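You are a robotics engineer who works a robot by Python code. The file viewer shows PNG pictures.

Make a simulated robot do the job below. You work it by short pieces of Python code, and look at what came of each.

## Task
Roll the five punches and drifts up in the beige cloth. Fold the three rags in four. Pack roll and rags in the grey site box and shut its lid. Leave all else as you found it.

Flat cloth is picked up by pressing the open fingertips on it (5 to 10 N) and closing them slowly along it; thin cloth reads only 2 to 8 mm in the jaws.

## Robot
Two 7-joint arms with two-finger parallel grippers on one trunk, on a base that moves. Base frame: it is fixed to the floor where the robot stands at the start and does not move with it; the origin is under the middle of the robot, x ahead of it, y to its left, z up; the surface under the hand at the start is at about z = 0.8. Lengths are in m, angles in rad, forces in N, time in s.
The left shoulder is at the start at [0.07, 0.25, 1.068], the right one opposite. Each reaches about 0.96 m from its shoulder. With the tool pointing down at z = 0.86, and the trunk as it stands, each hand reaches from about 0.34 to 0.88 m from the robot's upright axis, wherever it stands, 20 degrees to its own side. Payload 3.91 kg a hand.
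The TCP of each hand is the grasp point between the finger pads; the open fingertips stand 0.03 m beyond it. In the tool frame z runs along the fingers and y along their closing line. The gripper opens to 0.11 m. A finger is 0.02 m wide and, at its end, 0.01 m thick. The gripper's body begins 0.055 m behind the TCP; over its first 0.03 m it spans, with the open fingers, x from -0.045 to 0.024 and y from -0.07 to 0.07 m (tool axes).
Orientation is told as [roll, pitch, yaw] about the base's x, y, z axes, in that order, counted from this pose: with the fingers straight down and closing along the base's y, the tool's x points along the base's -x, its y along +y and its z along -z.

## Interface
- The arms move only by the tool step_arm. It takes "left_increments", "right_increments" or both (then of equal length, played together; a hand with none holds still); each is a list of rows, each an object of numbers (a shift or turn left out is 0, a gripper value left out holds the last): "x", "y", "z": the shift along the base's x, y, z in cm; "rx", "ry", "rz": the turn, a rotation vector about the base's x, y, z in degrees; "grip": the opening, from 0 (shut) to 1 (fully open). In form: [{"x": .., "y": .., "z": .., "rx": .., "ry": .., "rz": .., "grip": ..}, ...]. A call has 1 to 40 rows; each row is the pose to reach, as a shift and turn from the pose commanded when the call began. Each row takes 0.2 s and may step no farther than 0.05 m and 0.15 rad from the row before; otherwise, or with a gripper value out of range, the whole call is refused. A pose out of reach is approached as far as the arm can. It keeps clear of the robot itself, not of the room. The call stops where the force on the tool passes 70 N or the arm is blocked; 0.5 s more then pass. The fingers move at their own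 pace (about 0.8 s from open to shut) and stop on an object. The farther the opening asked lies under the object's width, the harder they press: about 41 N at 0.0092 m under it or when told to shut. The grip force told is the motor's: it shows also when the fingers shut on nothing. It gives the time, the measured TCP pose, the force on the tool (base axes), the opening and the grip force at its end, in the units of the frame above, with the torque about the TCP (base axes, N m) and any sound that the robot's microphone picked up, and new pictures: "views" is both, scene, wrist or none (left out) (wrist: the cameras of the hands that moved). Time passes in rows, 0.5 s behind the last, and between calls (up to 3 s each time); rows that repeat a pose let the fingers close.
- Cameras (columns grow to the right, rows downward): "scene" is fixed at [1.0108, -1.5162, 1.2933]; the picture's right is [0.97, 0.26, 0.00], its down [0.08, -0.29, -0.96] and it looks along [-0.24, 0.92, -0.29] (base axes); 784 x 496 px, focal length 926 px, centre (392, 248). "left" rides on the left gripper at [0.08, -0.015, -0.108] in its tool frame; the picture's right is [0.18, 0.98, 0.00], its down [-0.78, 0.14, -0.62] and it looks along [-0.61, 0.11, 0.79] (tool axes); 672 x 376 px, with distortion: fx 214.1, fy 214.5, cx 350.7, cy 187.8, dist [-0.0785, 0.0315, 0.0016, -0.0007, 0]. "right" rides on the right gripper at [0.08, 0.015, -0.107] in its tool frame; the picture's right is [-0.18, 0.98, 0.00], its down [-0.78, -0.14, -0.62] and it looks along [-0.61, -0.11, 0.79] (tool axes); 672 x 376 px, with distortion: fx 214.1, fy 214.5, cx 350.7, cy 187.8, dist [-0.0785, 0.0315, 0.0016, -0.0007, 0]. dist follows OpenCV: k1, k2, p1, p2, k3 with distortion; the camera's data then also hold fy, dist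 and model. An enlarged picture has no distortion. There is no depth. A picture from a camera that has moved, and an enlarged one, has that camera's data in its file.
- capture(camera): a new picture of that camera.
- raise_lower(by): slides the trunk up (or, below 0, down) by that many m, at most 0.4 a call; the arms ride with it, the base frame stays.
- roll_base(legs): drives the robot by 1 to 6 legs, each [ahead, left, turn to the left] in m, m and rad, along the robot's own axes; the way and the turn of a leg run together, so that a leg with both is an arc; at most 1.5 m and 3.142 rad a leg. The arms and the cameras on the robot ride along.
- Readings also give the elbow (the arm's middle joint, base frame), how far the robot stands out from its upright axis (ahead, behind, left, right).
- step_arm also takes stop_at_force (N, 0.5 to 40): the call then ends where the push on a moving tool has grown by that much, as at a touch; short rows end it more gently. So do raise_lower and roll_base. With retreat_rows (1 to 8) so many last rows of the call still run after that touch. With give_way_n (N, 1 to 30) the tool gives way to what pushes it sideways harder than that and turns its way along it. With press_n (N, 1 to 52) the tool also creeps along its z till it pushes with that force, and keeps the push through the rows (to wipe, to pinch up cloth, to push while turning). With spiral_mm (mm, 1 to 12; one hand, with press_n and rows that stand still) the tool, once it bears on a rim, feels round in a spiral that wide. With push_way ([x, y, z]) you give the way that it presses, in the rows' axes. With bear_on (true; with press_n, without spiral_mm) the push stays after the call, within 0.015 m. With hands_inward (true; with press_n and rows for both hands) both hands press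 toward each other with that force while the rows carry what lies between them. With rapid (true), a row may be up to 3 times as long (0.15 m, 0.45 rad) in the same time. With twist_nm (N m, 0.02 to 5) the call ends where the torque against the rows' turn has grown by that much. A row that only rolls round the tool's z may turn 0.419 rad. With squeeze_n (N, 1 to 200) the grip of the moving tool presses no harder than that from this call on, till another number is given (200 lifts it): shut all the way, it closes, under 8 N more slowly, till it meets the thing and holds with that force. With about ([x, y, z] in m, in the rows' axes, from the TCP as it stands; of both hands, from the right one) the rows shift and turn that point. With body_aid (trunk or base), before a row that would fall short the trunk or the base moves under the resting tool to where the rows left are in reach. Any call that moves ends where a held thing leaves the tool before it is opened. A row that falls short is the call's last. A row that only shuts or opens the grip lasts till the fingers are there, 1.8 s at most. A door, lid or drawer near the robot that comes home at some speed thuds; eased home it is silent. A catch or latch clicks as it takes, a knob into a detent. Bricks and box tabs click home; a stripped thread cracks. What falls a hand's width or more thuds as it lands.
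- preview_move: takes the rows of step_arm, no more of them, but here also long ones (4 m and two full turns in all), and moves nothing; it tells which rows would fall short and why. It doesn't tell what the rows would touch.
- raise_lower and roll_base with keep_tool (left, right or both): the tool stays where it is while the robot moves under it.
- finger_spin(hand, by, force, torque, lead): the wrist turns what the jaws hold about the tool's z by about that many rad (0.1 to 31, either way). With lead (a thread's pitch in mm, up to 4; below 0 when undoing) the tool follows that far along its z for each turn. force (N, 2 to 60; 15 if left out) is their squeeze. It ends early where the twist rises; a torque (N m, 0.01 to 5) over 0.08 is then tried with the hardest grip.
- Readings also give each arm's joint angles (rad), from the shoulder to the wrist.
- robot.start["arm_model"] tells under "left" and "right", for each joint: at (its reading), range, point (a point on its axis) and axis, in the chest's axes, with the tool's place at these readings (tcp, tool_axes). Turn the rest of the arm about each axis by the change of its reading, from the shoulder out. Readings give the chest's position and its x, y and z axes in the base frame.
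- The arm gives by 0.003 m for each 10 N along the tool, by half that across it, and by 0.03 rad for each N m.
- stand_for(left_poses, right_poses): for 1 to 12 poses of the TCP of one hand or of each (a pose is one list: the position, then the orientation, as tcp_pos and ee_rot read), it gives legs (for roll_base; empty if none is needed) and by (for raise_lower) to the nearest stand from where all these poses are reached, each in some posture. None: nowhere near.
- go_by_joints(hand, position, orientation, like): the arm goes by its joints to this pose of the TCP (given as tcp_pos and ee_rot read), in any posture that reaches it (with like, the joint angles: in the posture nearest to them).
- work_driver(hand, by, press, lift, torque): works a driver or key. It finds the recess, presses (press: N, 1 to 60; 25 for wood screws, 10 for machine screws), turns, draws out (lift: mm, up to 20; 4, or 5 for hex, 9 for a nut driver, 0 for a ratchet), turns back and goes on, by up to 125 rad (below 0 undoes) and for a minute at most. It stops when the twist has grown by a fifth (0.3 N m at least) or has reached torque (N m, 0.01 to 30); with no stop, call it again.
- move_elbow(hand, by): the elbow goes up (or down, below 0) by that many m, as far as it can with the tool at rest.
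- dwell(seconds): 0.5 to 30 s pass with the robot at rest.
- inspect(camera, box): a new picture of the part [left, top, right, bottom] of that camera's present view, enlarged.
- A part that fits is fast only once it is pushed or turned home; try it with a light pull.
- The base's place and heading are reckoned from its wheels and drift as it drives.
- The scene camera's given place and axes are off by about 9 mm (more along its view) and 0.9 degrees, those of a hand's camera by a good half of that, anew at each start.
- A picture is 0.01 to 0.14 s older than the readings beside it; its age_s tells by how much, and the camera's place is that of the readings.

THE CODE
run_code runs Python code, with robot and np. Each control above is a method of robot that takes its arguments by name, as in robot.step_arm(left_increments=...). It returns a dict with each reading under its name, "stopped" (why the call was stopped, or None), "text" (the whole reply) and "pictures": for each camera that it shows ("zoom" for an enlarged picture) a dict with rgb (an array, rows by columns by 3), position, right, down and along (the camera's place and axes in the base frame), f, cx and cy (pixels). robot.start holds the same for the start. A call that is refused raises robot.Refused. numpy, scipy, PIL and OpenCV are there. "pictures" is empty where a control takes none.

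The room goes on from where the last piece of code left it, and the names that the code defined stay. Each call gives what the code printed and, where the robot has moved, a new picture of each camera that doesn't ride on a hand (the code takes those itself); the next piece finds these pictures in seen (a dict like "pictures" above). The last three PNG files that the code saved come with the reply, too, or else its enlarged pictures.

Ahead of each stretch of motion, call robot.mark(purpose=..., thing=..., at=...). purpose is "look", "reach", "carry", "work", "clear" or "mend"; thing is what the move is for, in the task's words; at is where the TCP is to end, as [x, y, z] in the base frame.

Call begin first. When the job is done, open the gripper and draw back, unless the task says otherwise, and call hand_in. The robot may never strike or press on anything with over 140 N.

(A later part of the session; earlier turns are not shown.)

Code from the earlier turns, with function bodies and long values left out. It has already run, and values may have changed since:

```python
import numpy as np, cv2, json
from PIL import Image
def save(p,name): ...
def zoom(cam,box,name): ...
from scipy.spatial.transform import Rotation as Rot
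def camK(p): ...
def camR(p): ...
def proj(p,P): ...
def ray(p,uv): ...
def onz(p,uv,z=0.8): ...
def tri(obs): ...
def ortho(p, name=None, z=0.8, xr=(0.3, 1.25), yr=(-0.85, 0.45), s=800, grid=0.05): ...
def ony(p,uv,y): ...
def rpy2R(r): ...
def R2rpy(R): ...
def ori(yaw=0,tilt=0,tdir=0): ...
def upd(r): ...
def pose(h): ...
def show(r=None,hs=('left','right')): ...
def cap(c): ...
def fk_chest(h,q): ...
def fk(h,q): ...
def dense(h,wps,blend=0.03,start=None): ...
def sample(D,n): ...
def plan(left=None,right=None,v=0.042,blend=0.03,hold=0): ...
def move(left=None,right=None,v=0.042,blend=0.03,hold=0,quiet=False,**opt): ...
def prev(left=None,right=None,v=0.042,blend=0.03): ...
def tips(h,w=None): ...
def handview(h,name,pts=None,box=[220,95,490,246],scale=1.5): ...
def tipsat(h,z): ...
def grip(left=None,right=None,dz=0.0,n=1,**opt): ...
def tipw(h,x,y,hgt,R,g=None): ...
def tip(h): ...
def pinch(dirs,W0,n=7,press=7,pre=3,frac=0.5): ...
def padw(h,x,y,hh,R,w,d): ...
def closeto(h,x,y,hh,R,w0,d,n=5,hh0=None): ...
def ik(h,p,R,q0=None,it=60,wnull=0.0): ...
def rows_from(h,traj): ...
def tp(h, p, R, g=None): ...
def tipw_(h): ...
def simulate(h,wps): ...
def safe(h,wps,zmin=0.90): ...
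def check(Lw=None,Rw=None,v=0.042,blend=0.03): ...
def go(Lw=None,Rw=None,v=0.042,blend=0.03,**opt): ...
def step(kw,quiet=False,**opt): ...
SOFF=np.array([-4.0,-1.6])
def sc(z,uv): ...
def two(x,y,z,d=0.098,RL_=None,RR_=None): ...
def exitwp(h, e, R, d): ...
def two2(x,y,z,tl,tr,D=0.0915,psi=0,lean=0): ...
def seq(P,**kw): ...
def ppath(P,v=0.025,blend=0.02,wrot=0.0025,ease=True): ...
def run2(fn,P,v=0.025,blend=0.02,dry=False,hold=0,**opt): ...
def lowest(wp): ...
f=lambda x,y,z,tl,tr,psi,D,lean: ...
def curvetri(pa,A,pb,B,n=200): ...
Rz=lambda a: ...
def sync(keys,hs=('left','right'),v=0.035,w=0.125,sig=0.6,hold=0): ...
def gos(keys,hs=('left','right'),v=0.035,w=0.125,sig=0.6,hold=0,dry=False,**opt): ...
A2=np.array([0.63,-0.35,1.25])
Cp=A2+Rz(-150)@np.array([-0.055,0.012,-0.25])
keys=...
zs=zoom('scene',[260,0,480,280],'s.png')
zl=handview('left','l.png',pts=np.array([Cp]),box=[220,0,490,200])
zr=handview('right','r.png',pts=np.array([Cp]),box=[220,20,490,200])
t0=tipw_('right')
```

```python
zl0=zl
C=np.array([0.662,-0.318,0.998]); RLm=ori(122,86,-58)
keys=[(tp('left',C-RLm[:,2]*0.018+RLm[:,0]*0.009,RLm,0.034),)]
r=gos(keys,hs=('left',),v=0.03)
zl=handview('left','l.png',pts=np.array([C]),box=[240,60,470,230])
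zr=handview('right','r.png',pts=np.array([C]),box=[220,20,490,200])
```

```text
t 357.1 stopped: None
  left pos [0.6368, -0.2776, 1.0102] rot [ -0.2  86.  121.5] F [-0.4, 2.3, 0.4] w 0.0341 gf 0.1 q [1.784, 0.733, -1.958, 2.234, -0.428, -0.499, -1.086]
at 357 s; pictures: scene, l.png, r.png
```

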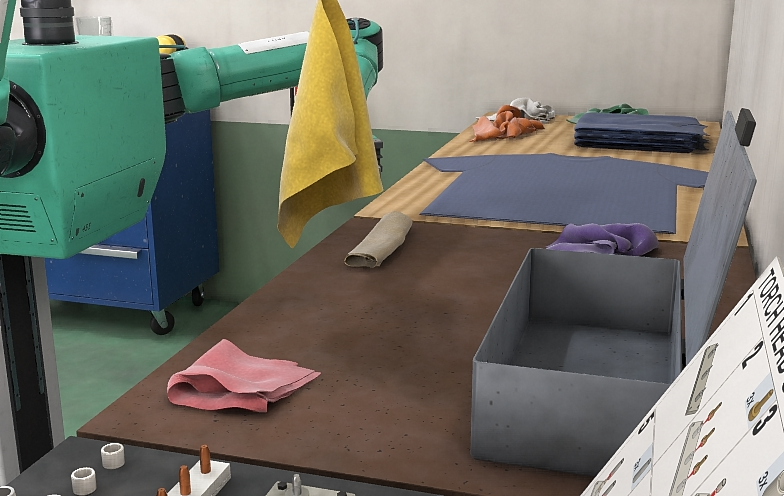

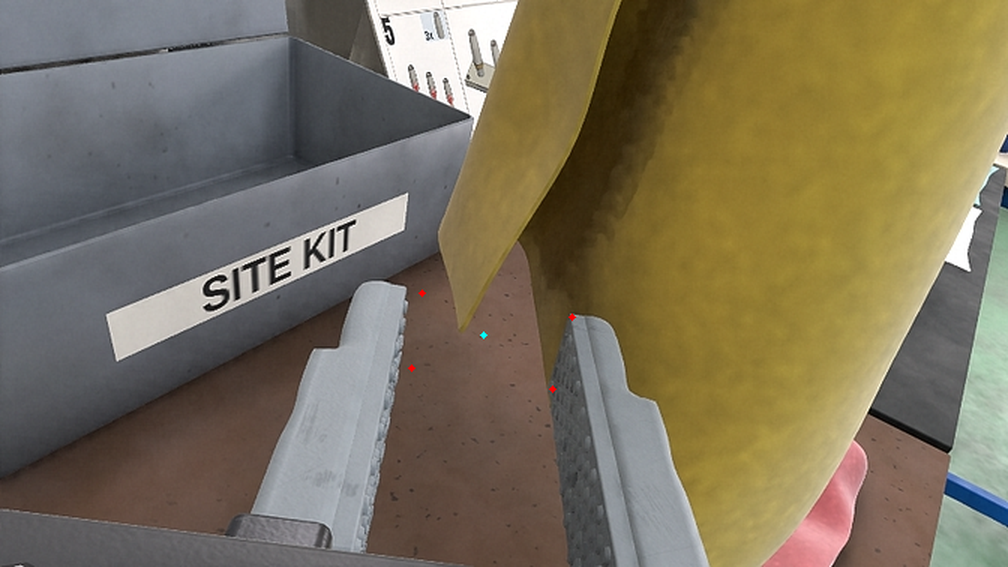

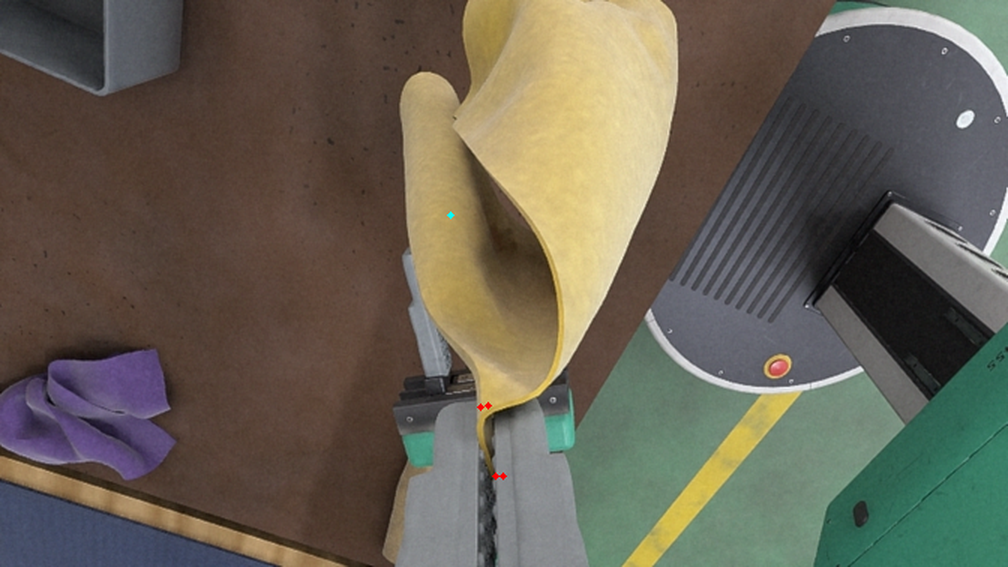

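```python
zl=handview('left','l.png',pts=np.array([C]),box=[240,60,470,230])
print(tri([(zl0,np.array((542,386))/1.5),(zl,np.array((462,330))/1.5)]), onz(zl,np.array((462,330))/1.5,0.998))
```

```text
(array([ 0.6638, -0.31  ,  1.0023]), [0.00024825361530230545, 0.0002482536153024278]) [[ 0.6671 -0.3162  0.998 ]]
at 357 s; pictures: l.png
```

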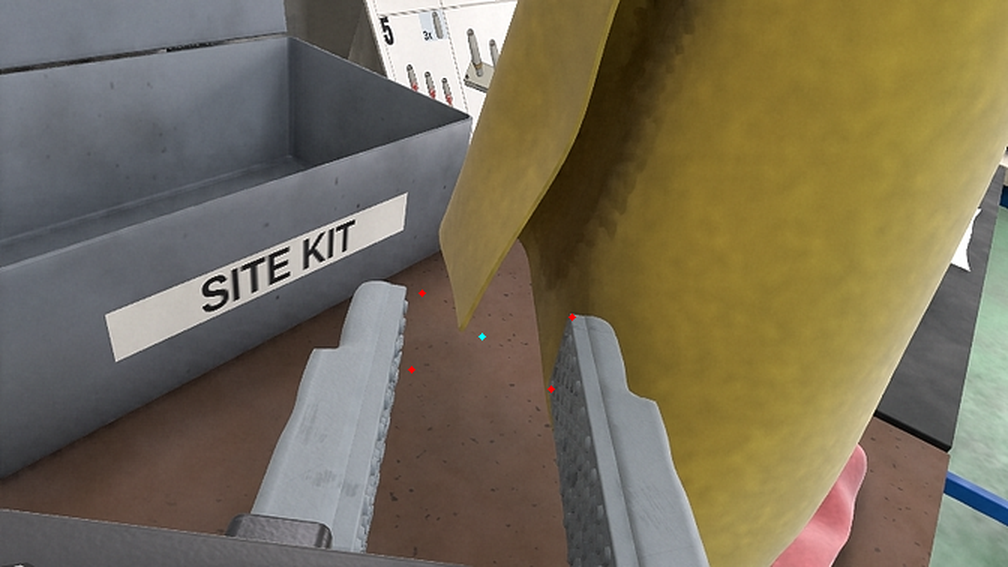

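```python
C=np.array([0.6655,-0.313,1.0]); RLm=pose('left')[1]; side=np.array([0.848,0.53,0])
T=C+RLm[:,2]*0.018+RLm[:,0]*0.010+side*0.003
kw=sync([(tp('left',C-RLm[:,2]*0.008+RLm[:,0]*0.010+side*0.002,RLm,0.024),),(tp('left',T,RLm,0.024),)],('left',),v=0.014)
kw['left_increments']+=[dict(kw['left_increments'][-1],grip=0.0)]*2
robot.mark(purpose='reach',thing='yellow rag',at=[float(v) for v in T-RLm[:,2]*0.03])
r=step(kw)
zl=handview('left','l.png',box=[240,60,470,230])
```

```text
t 359.4 stopped: None
  left pos [0.6626, -0.302, 1.011] rot [ -5.8  86.1 115.8] F [-0.4, 2.1, 0.4] w 0.0019 gf 40.8 q [1.768, 0.656, -1.934, 2.138, -0.421, -0.482, -1.077]
at 360 s; pictures: scene, l.png
```

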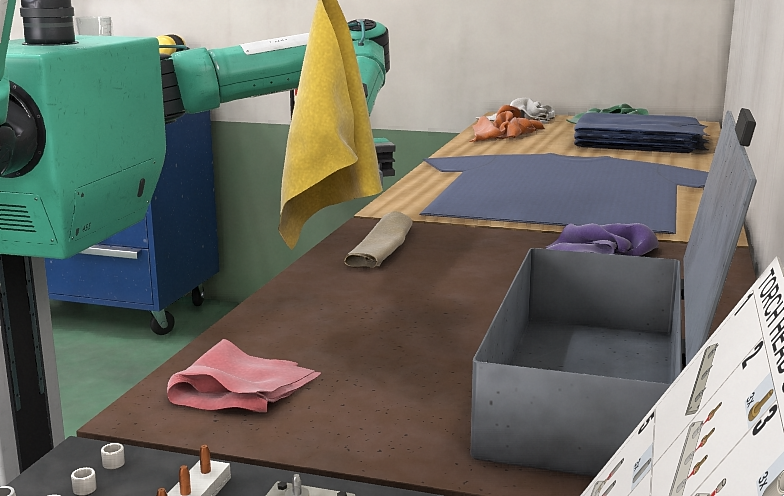

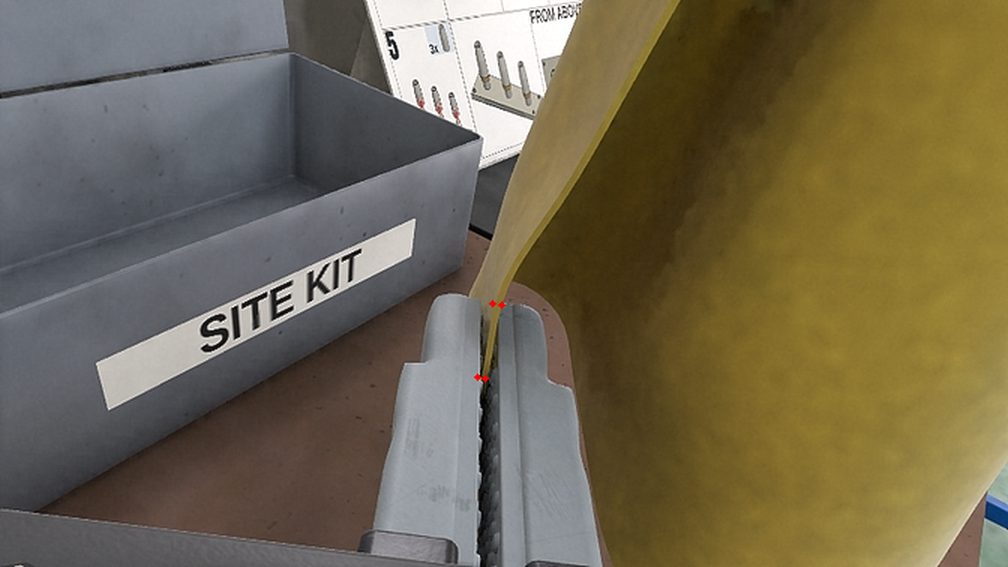

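```python
def exitL(): p,R=pose('left'); return tipw_('left')-R[:,2]*0.016+R[:,0]*0.01
def exitR(): p,R=pose('right'); return tipw_('right')-R[:,0]*0.010
print(np.linalg.norm(exitL()-exitR()),exitL(),exitR())
def twoY(x,y,z,tl,tr,D,lean,psi=0):
    Z=Rz(psi)@Rot.from_euler('y',lean,degrees=True).as_matrix(); c=np.array([x,y,z]); u=Z@np.array([0,1,0.])
    RL_=Z@ori(90,tl,-90); RR_=Z@ori(-270,tr,90)
    return tp('left',c+u*D/2+RL_[:,2]*0.016-RL_[:,0]*0.01,RL_),tp('right',c-u*D/2+RR_[:,0]*0.01,RR_)
keys=[(tp('left',[0.70,-0.22,1.07],ori(105,45,-75)),tp('right',[0.69,-0.36,1.19],ori(-255,38,85))),twoY(0.76,-0.265,1.13,4,70,0.228,0)]
print([np.linalg.norm((k[0][0]+k[0][1][:,2]*0.03)-(k[1][0]+k[1][1][:,2]*0.03)) for k in keys])
gos(keys,dry=True)
keys2=keys+[twoY(0.65,-0.265,0.99,4,70,0.228,0),twoY(0.52,-0.265,0.945,4,68,0.228,0),twoY(0.60,-0.265,0.93,4,58,0.228,10),twoY(0.68,-0.265,0.84,4,42,0.228,30)]
gos(keys2,dry=True,v=0.045,w=0.14)
```

```text
0.23695021221312854 [ 0.6702 -0.3145  1.02  ] [ 0.6245 -0.3425  1.2508]
[np.float64(0.1846618531261938), np.float64(0.2403894432348805)]
14 rows every row is in reach [(True, np.float64(1.138)), (True, np.float64(1.195))]
25 rows every row is in reach [(True, np.float64(1.149)), (True, np.float64(1.127))]
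at 360 s; pictures: scene
```

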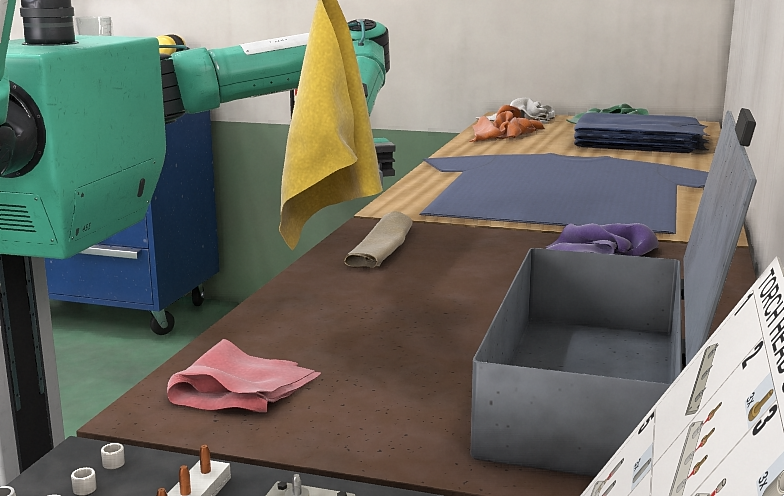

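```python
keys[1]=twoY(0.77,-0.265,1.12,4,72,0.234,0)
robot.mark(purpose='work',thing='yellow rag',at=[float(v) for v in keys[-1][0][0]])
r=gos(keys,v=0.03)
```

```text
t 363.9 stopped: None
  left pos [0.7703, -0.1372, 1.1326] rot [ 0.1  4.1 90.2] F [-0.1, 0.3, 0.3] w 0.0019 gf 40.9 q [2.314, 0.332, -2.201, 1.243, -0.756, 1.491, -0.902]
  right pos [0.77, -0.4123, 1.1202] rot [ -0.6 -71.7  90.6] F [0.5, 0.3, 0.1] w 0.0019 gf 41.3 q [1.972, 0.78, -1.915, 1.442, -0.087, 0.99, 1.761]
at 364 s; pictures: scene
```

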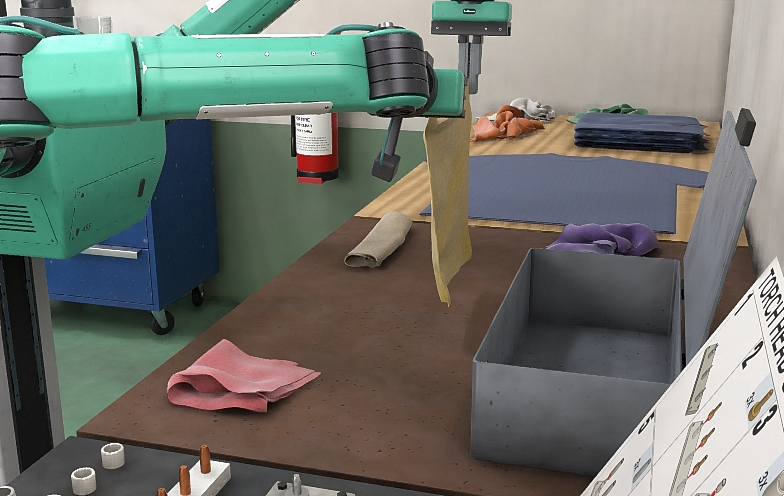

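```python
zs=zoom('scene',[330,30,560,330],'s.png')
pl=cap('left'); Image.fromarray(pl['rgb']).resize((1344,752),Image.LANCZOS).save('l.png')
pr=cap('right'); Image.fromarray(pr['rgb']).resize((1344,752),Image.LANCZOS).save('r.png')
```

```text
at 366 s; pictures: s.png, l.png, r.png
```

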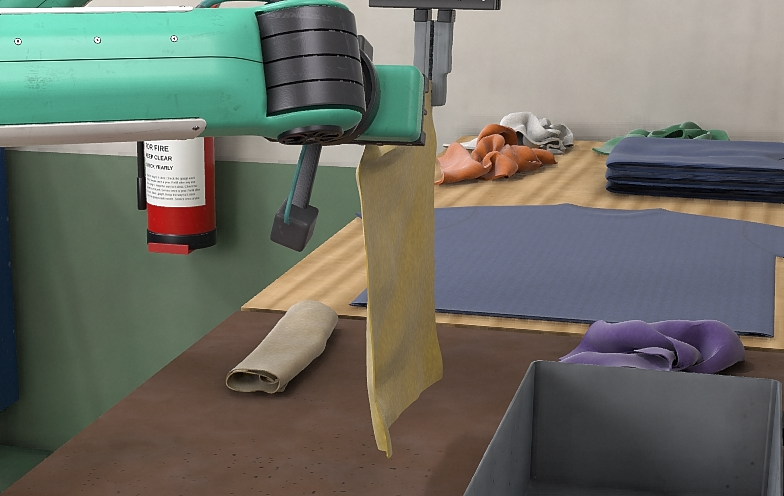

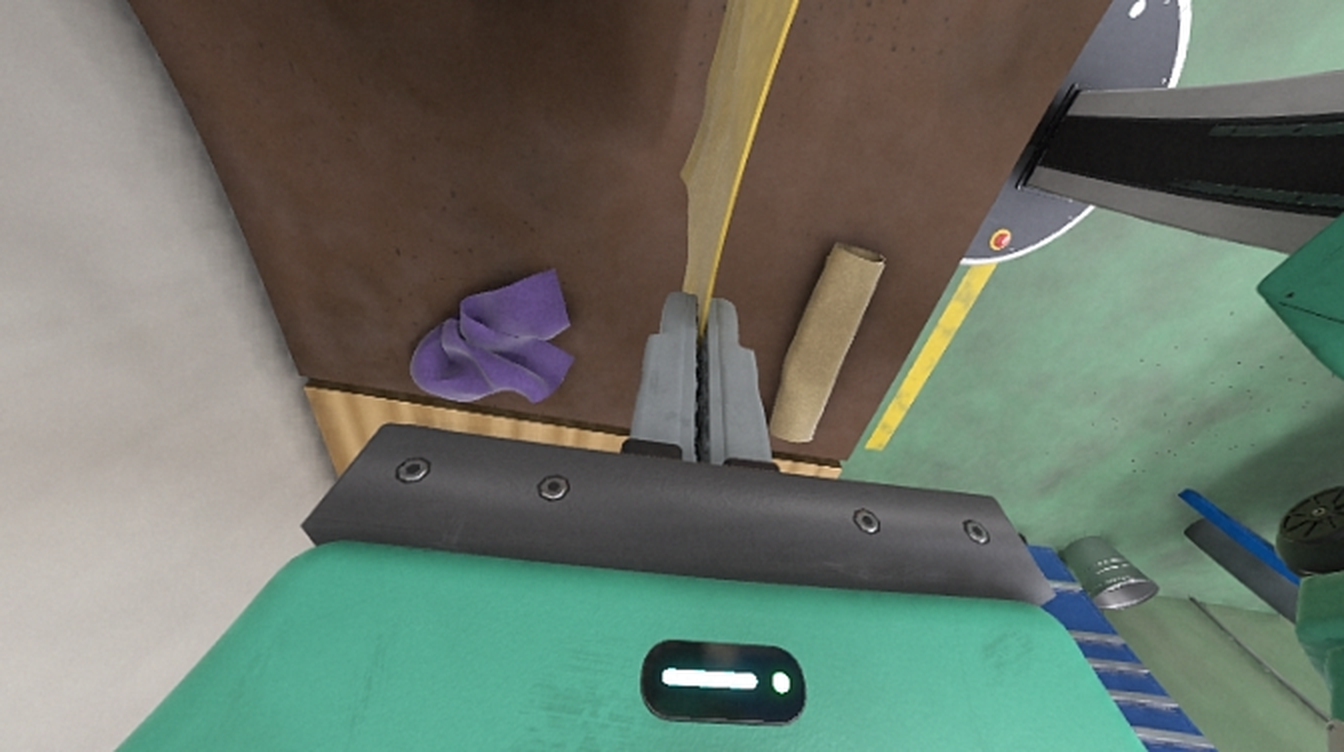

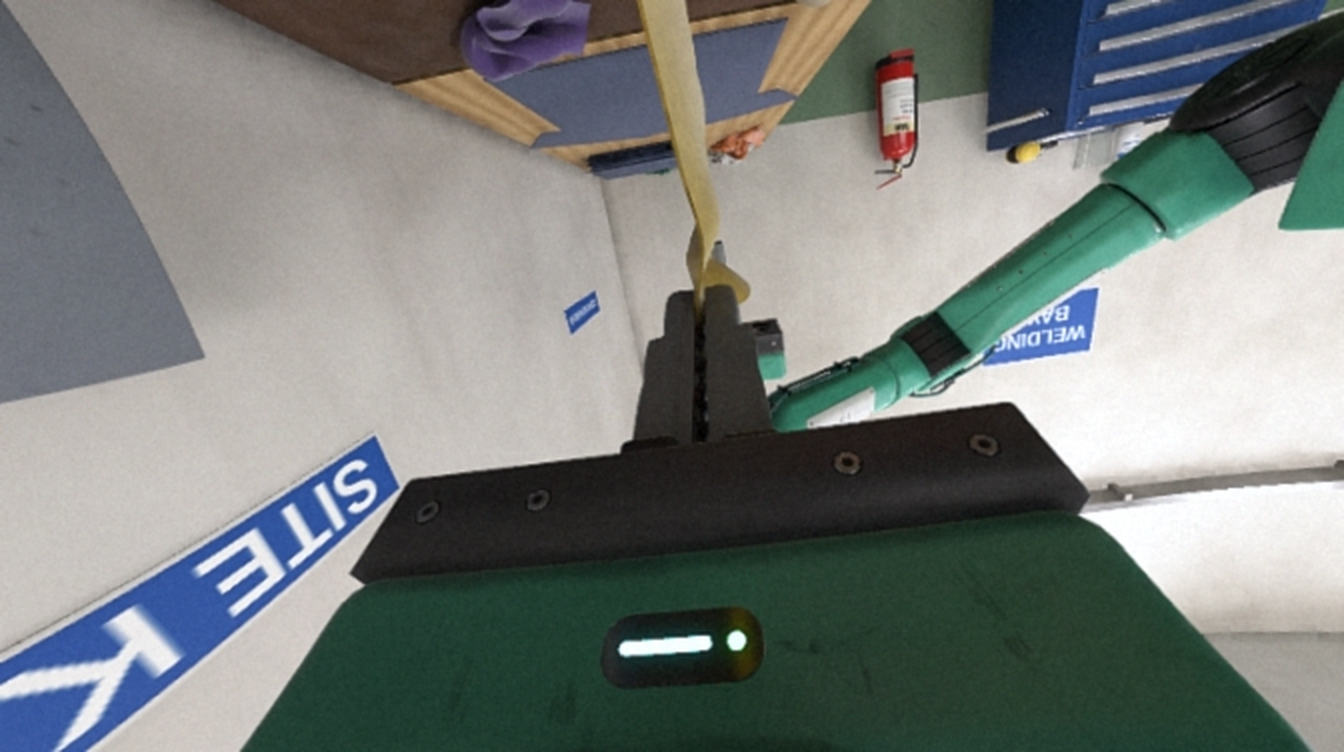

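```python
print(tri([(zs,sc(zs,(443,375))),(pl,np.array((682,177))/2)]))
P=[(0.77,-0.265,1.12,4,72,0.234,0),(0.755,-0.265,1.065,4,72,0.234,0),(0.645,-0.265,0.975,4,70,0.234,0),(0.515,-0.265,0.935,4,66,0.234,0)]
robot.mark(purpose='work',thing='yellow rag',at=[float(v) for v in twoY(*P[-1])[0][0]])
r=run2(twoY,P,v=0.022)
zs=zoom('scene',[150,170,450,400],'s.png')
pl=cap('left'); Image.fromarray(pl['rgb']).resize((1344,752),Image.LANCZOS).save('l.png')
ortho(pl,'o.png',0.802,(0.45,0.82),(-0.45,-0.05),s=1800)
```

```text
(array([ 0.7886, -0.1474,  0.8503]), [0.00311255727585784, 0.0031125572758580367])
t 369.6 stopped: None
  left pos [0.5144, -0.1368, 0.9485] rot [-0.3  3.9 89.8] F [0.1, -0.6, 0.5] w 0.0019 gf 41.4 q [2.367, 0.609, -2.234, 2.286, -1.129, 1.016, -0.227]
  right pos [0.5148, -0.413, 0.9377] rot [  0.5 -66.1  89.5] F [0.5, 1.6, 0.2] w 0.0019 gf 41.3 q [1.963, 1.206, -2.203, 2.311, -0.433, 0.487, 1.752]
at 370 s; pictures: scene, s.png, l.png, o.png
```

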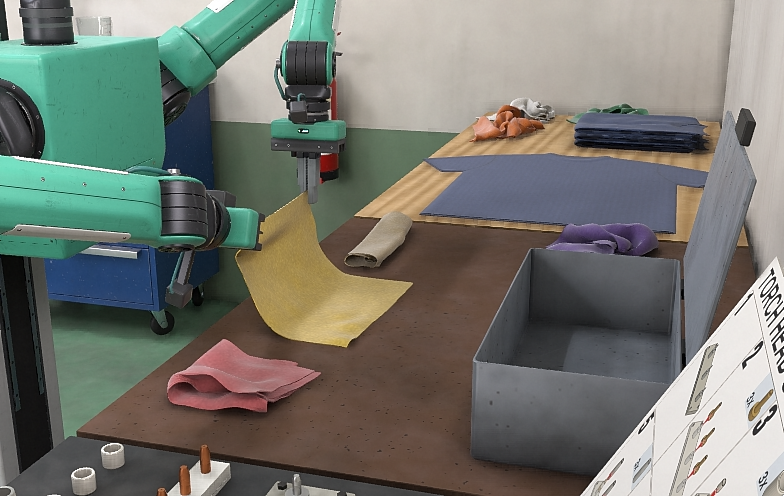

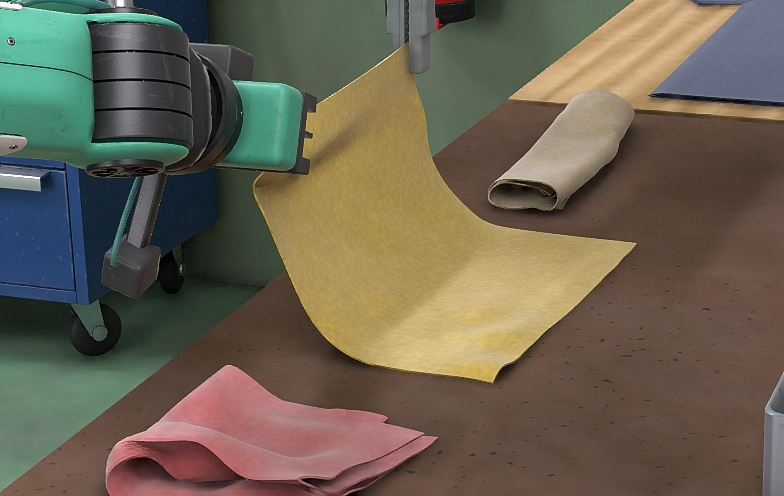

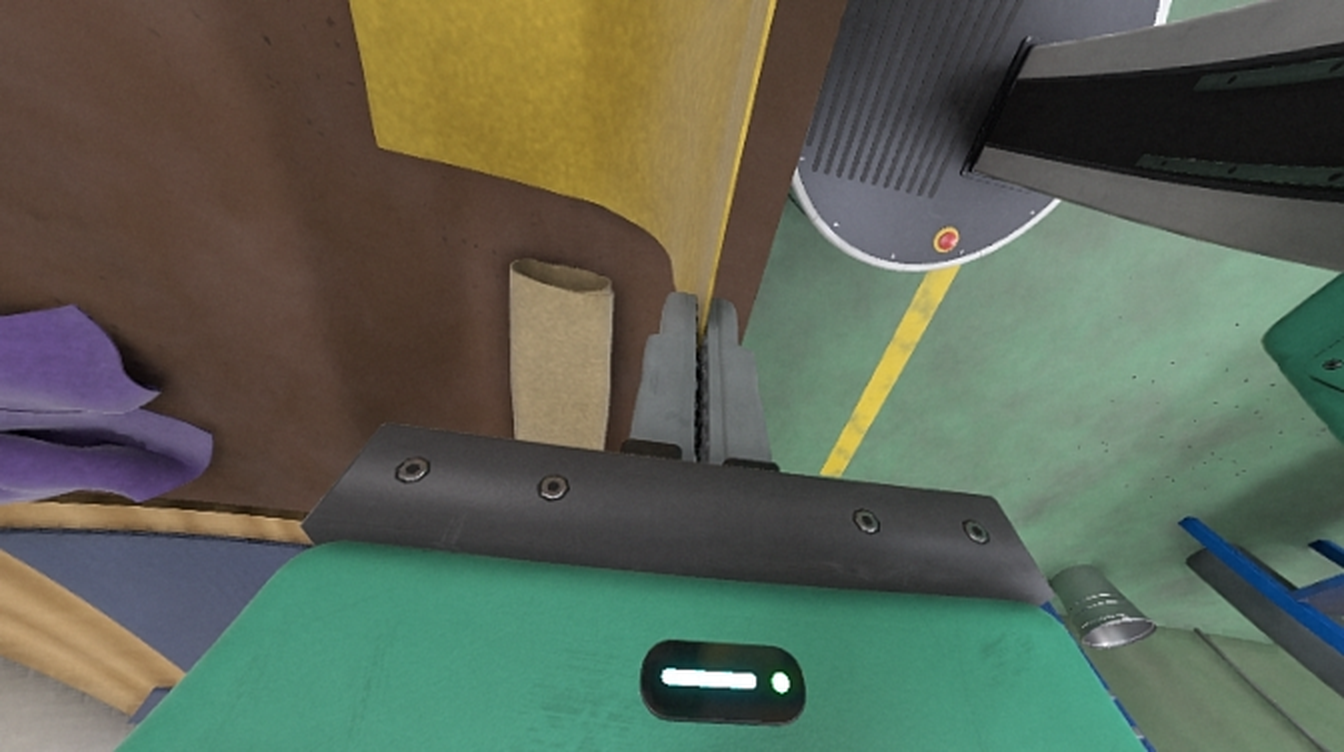

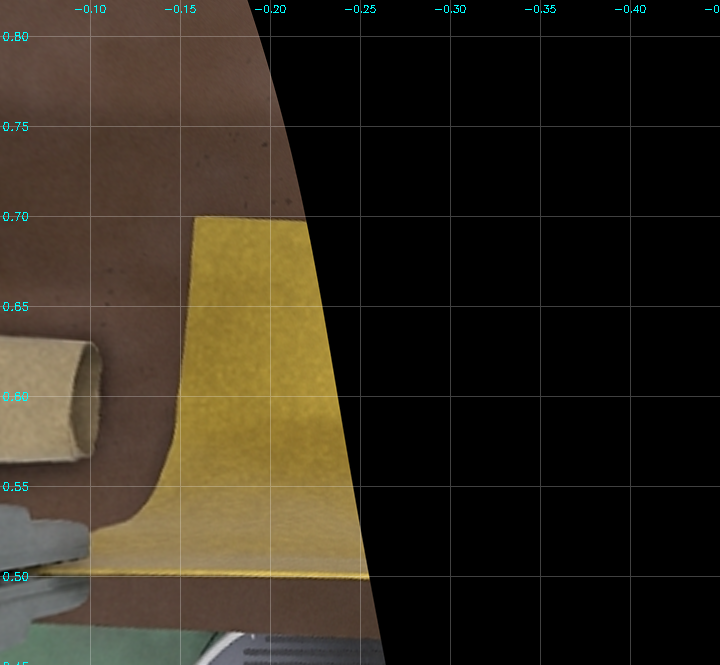

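```python
for u in[(636,243),(494,382),(505,365),(365,362),(490,225)]: print(u,onz(zs,sc(zs,u),0.802))
print(onz(pl,np.array((378,146))/2,0.802))
def lowestR(wp):
    p,R,_=wp; return np.round([min((p+R@np.array(q))[2] for q in S) for S in([(sx,sy,-0.055) for sx in(-0.045,0.024) for sy in(-0.07,0.07)],[(0.112,sy,sz) for sy in(-0.005,0.035) for sz in(-0.10,-0.125)],[(sx,sy,0.03) for sx in(-0.01,0.01) for sy in(-0.012,0.012)])],3)
P=[(0.515,-0.265,0.935,4,66,0.234,0,0),(0.585,-0.272,0.935,4,58,0.234,8,-1),(0.65,-0.28,0.89,4,48,0.234,20,-2),(0.682,-0.285,0.84,4,38,0.234,32,-3)]
for p in P: print(lowestR(twoY(*p)[1]),lowest(twoY(*p)[0]))
run2(twoY,P,v=0.018,dry=True)
```

```text
(636, 243) [[ 0.6936 -0.1567  0.802 ]]
(494, 382) [[ 0.6683 -0.4303  0.802 ]]
(505, 365) [[ 0.667  -0.4029  0.802 ]]
(365, 362) [[ 0.58   -0.4208  0.802 ]]
(490, 225) [[ 0.5768 -0.145   0.802 ]]
[[ 0.6991 -0.1581  0.802 ]]
[0.939 0.876 0.917] [1.    1.018 0.918]
[0.941 0.9   0.917] [0.99  1.014 0.916]
[0.896 0.885 0.872] [0.927 0.959 0.87 ]
[0.842 0.861 0.823] [0.858 0.897 0.819]
14 rows every row is in reach (True, np.float64(1.157)) (True, np.float64(1.124))
at 370 s; pictures: scene
```

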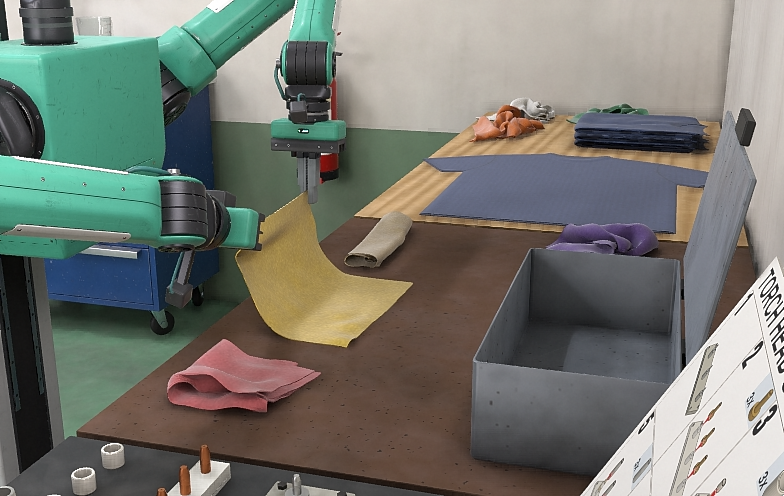

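```python
P=[(0.515,-0.265,0.935,4,66,0.234,0,0),(0.58,-0.276,0.93,4,58,0.234,8,-3),(0.64,-0.286,0.887,4,48,0.234,20,-5),(0.668,-0.291,0.837,4,40,0.234,34,-6)]
print(lowestR(twoY(*P[-1])[1]),lowest(twoY(*P[-1])[0]))
robot.mark(purpose='work',thing='yellow rag',at=[float(v) for v in twoY(*P[-1])[0][0]])
r=run2(twoY,P,v=0.018)
zs=zoom('scene',[200,210,460,380],'s.png')
pl=cap('left'); Image.fromarray(pl['rgb']).resize((1344,752),Image.LANCZOS).save('l.png')
pr=cap('right'); Image.fromarray(pr['rgb']).resize((1344,752),Image.LANCZOS).save('r.png')
```

```text
[0.834 0.852 0.82 ] [0.852 0.892 0.816]
t 372.7 stopped: None
  left pos [0.6885, -0.1663, 0.8477] rot [34.2  3.5 86.4] F [-0.7, -2.7, 1.1] w 0.0019 gf 41.2 q [1.806, 0.3, -2.164, 1.306, -0.738, 1.553, -0.899]
  right pos [0.6616, -0.4347, 0.8509] rot [ 41.2 -32.6  58.9] F [0.8, 4.1, 0.1] w 0.0019 gf 41.0 q [1.798, 0.759, -2.171, 1.616, -0.415, 1.075, 2.178]
at 373 s; pictures: scene, s.png, l.png, r.png
```

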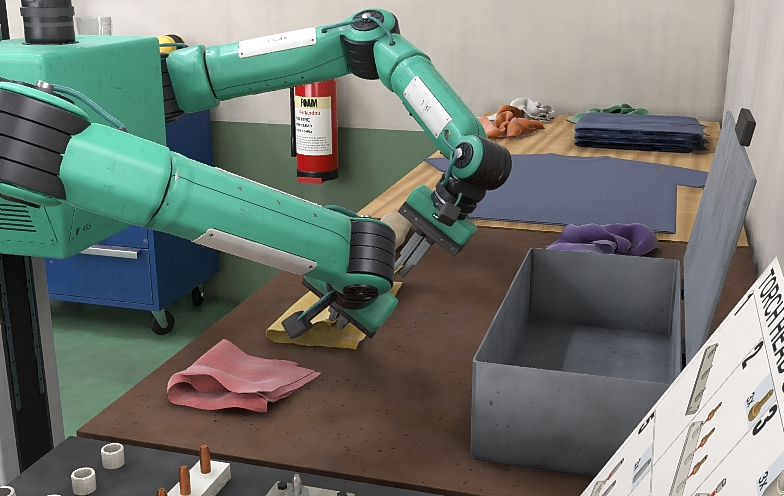

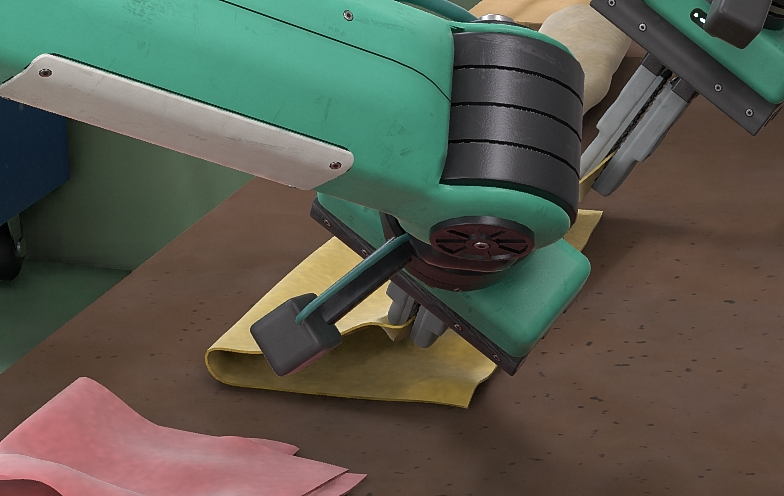

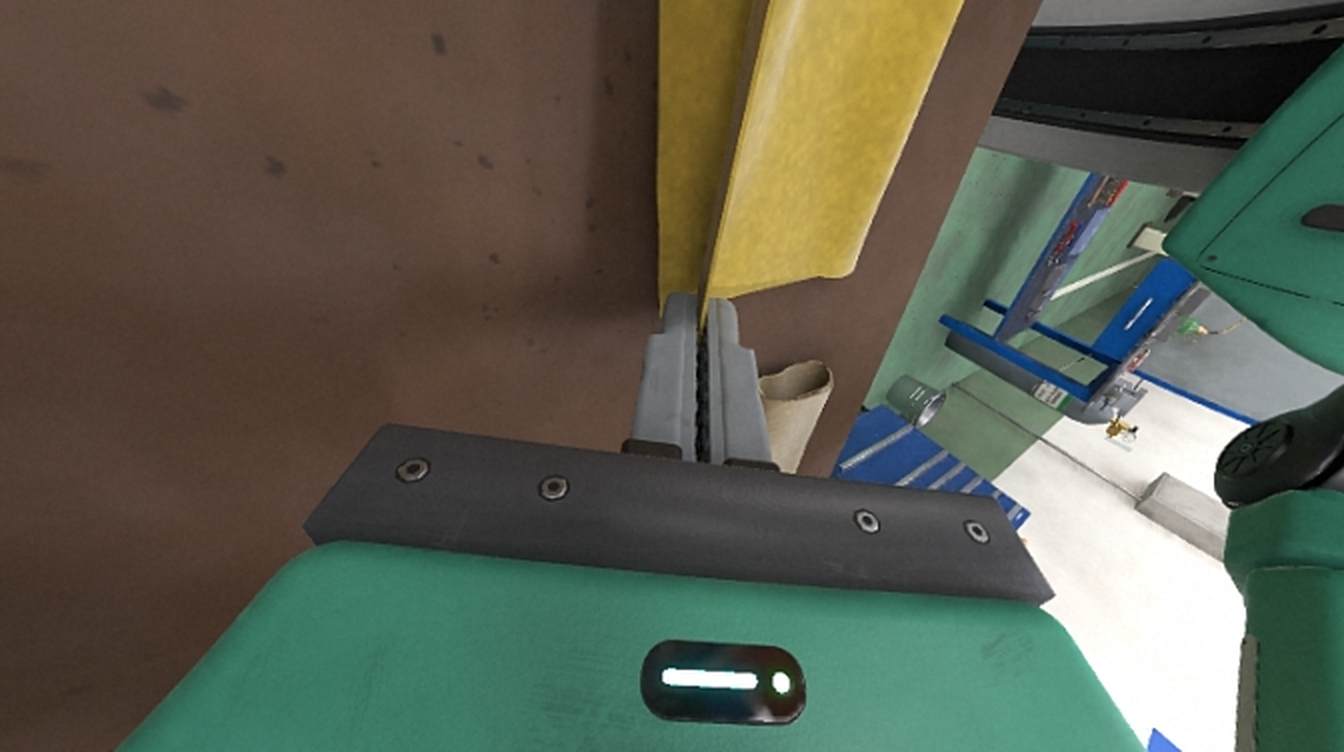

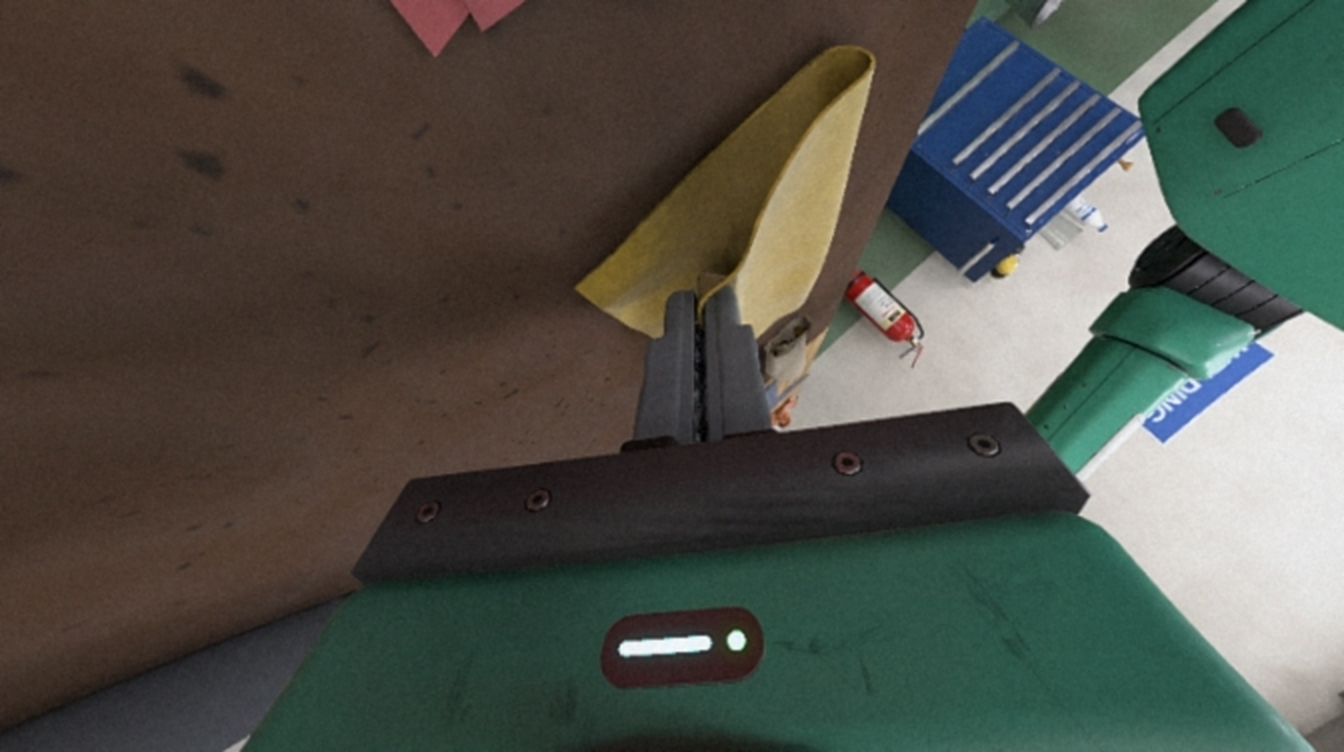

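```python
def twoX(x,y,h,D,ll,lr,phi,psi,g=None):
    """hands along x (left near, right far), fingertips h over the bench; phi>0 leans the bodies toward +y"""
    Z=Rz(psi)@Rot.from_euler('x',-phi,degrees=True).as_matrix(); u=Z@np.array([1,0,0.])
    RL_=Z@ori(0,ll,0); RR_=Z@ori(-180,lr,180)
    a=np.array([x,y])-u[:2]*D/2; b=np.array([x,y])+u[:2]*D/2
    return tipw('left',a[0],a[1],h,RL_,g),tipw('right',b[0],b[1],h,RR_,g)
pl_,Rl_=pose('left'); pr_,Rr_=pose('right')
k0=((pl_+[0.002,0,0.004],Rl_,0.022),(pr_+[0.002,0,0.004],Rr_,0.022))
k1=((pl_+[0.035,0.003,0.024],Rl_,0.035),(pr_+[0.035,-0.005,0.024],Rr_,0.035))
k2=(tipw('left',0.64,-0.20,0.09,ori(42,8,-60),0.06),tipw('right',0.69,-0.36,0.09,ori(-228,18,130),0.06))
for ll,lr,D in[(10,6,0.10),(10,10,0.10),(12,12,0.10),(8,8,0.10),(14,6,0.10),(6,6,0.10)]:
    k3=twoX(0.618,-0.287,0.06,D,ll,lr,0,-6,0.06)
    print(ll,lr,D,end=' '); gos([k0,k1,k2,k3],dry=True)
```

```text
10 6 0.1 20 rows every row is in reach [(True, np.float64(1.151)), (True, np.float64(1.131))]
10 10 0.1 20 rows every row is in reach [(True, np.float64(1.151)), (True, np.float64(1.131))]
12 12 0.1 20 rows every row is in reach [(True, np.float64(1.151)), (True, np.float64(1.131))]
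8 8 0.1 20 rows every row is in reach [(True, np.float64(1.151)), (True, np.float64(1.131))]
14 6 0.1 20 rows every row is in reach [(True, np.float64(1.151)), (True, np.float64(1.131))]
6 6 0.1 20 rows every row is in reach [(True, np.float64(1.151)), (True, np.float64(1.131))]
at 373 s; pictures: scene
```

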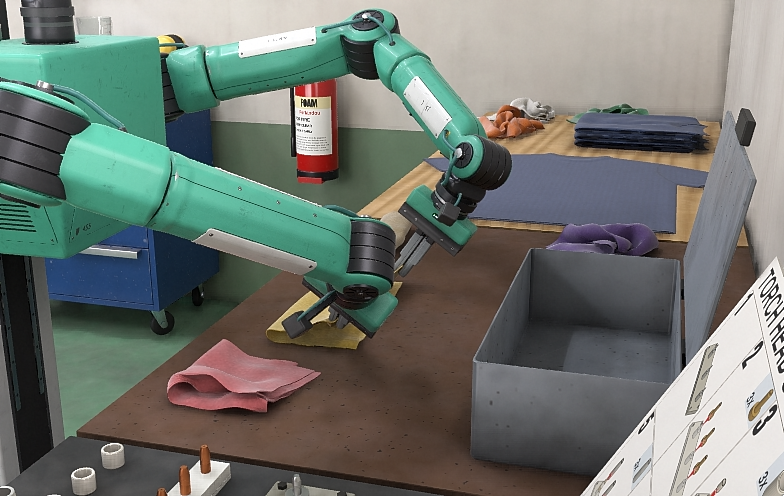

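```python
from scipy.spatial import cKDTree
def boxpts(xr,yr,zr,d=0.008):
    g=[np.linspace(a,b,max(2,int(np.ceil(abs(b-a)/d))+1)) for a,b in(xr,yr,zr)]
    X=np.stack(np.meshgrid(*g,indexing='ij'),-1).reshape(-1,3)
    m=np.zeros(len(X),bool)
    for j,(a,b) in enumerate((xr,yr,zr)): m|=np.isclose(X[:,j],a)|np.isclose(X[:,j],b)
    return X[m]
def handpts(h,w=0.06):
    s=-0.015 if h=='left' else 0.015
    th=np.linspace(0,2*np.pi,32,endpoint=False)
    cyl=np.array([(0.05*np.cos(t),0.05*np.sin(t),z) for t in th for z in np.arange(-0.125,-0.25,-0.01)])
    return np.vstack([boxpts((-0.024,0.024),(-0.07,0.07),(-0.055,-0.125)),boxpts((-0.055,-0.024),(-0.022,0.022),(-0.06,-0.11)),cyl,
        boxpts((0.07,0.112),(s-0.02,s+0.02),(-0.098,-0.138)),boxpts((0.024,0.08),(s-0.012,s+0.012),(-0.11,-0.135)),
        boxpts((-0.01,0.01),(w/2,w/2+0.012),(0.03,-0.055)),boxpts((-0.01,0.01),(-w/2,-w/2-0.012),(0.03,-0.055))])
def rowposes(h,rows):
    p0,R0=pose(h)
    return [(p0+np.array([r.get(k,0) for k in'xyz'])/100,Rot.from_rotvec(np.radians([r.get(k,0) for k in('rx','ry','rz')])).as_matrix()@R0) for r in rows]
def handgap(kw):
    n=len(list(kw.values())[0]); PL=rowposes('left',kw.get('left_increments',[{}]*n)); PR=rowposes('right',kw.get('right_increments',[{}]*n))
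    A=handpts('left');B=handpts('right')
    return np.round([cKDTree(A@a[1].T+a[0]).query(B@b[1].T+b[0])[0].min() for a,b in zip(PL,PR)],3)
k2=(tipw('left',0.61,-0.19,0.085,ori(25,10,-30),0.06),tipw('right',0.70,-0.38,0.085,ori(-212,14,150),0.06))
k3=twoX(0.618,-0.287,0.06,0.10,10,9,0,-6,0.06)
kw=sync([k0,k1,k2,k3]); print(handgap(kw)); 
k_={'left_increments':rows_from('left',[k0[0]]*1),'right_increments':rows_from('right',[k0[1]]*1)}
for k in kw: kw[k]=k_[k]+kw[k]
t=robot.preview_move(**kw)['text']; print(t)
if 'every row' in t and handgap(kw).min()>0.02:
    robot.mark(purpose='reach',thing='yellow rag',at=[float(v) for v in k3[0][0]])
    r=step(kw)
    zs=zoom('scene',[200,210,460,380],'s.png')
    pl=cap('left'); pr=cap('right')
    a=ortho(pl,None,0.805,(0.48,0.76),(-0.47,-0.11),s=1600); b=ortho(pr,None,0.805,(0.48,0.76),(-0.47,-0.11),s=1600)
    Image.fromarray(np.hstack([a,b])).save('o.png')
```

```text
[0.165 0.165 0.152 0.135 0.122 0.115 0.114 0.117 0.125 0.12  0.116 0.115 0.114 0.097 0.064 0.046 0.027 0.022 0.022]
every row is in reach
t 377.8 stopped: None
  left pos [0.5633, -0.2788, 0.8914] rot [ -0.3 -10.2  -5.9] F [0.1, 0.5, 0.1] w 0.0598 gf 0.1 q [2.053, 0.237, -2.021, 2.054, -1.471, 1.084, -1.515]
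  right pos [0.6731, -0.2946, 0.8876] rot [  0.3  -8.9 173.8] F [0.1, 0.3, 0.0] w 0.0598 gf 0.0 q [1.915, 0.279, -2.025, 1.587, -1.075, 1.281, 1.23]
at 378 s; pictures: scene, s.png, o.png
```

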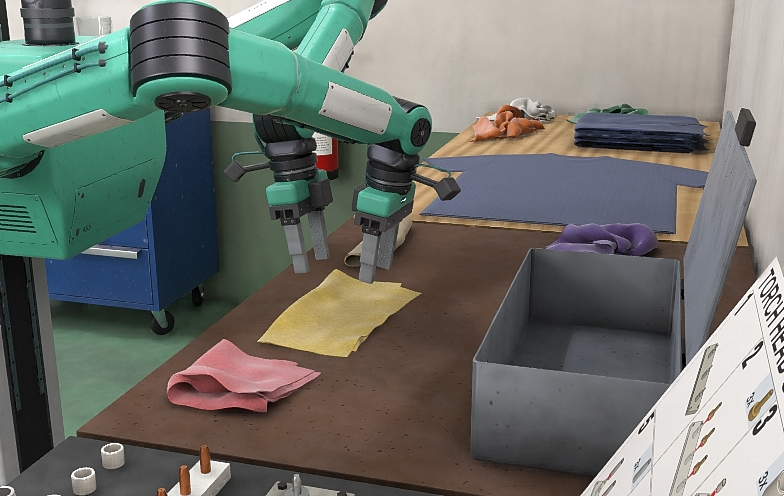

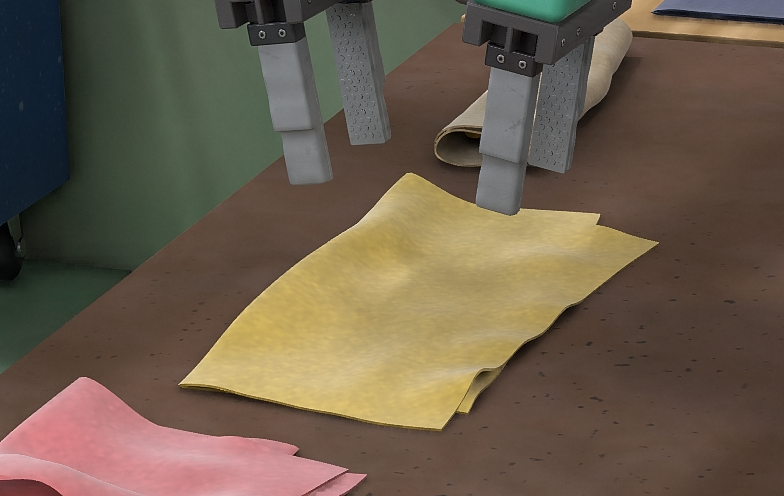

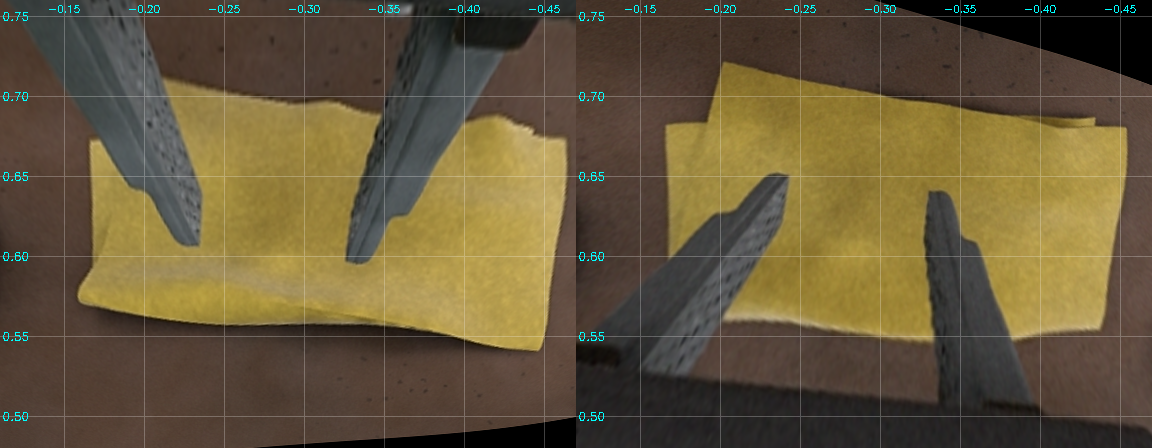

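```python
for u in[(659,242),(600,213),(444,430),(469,413),(178,385),(411,173)]: print(u,onz(zs,sc(zs,u),0.803))
zr=handview('right','r.png',box=[130,40,560,260],scale=1.8)
for name,k in [('x-arr',(tipw('left',0.61,-0.27,0.005,ori(-6,14,-6),0.0),tipw('right',0.662,-0.168,0.005,ori(-186,14,174),0.0))),
               ('x-arr2',(tipw('left',0.61,-0.27,0.005,ori(-6,20,-30),0.0),tipw('right',0.662,-0.168,0.005,ori(-186,18,150),0.0))),
               ('y-arr',(tipw('left',0.668,-0.168,0.005,ori(-6,15,-90),0.0),tipw('right',0.63,-0.29,0.005,ori(-186,15,90),0.0)))]:
    kw=sync([k]); print(name,handgap(kw),robot.preview_move(**kw)['text'][:200])
```

```text
(659, 242) [[ 0.7177 -0.2026  0.803 ]]
(600, 213) [[ 0.6763 -0.1658  0.803 ]]
(444, 430) [[ 0.6794 -0.4641  0.803 ]]
(469, 413) [[ 0.6848 -0.4434  0.803 ]]
(178, 385) [[ 0.5458 -0.4469  0.803 ]]
(411, 173) [[ 0.5556 -0.1268  0.803 ]]
x-arr [0.018 0.01  0.01  0.02  0.014 0.017] every row is in reach
x-arr2 [0.02  0.013 0.007 0.014 0.022 0.02 ] every row is in reach
y-arr [0.011 0.003 0.002 0.001 0.004 0.023 0.034] every row is in reach
at 378 s; pictures: scene, r.png
```

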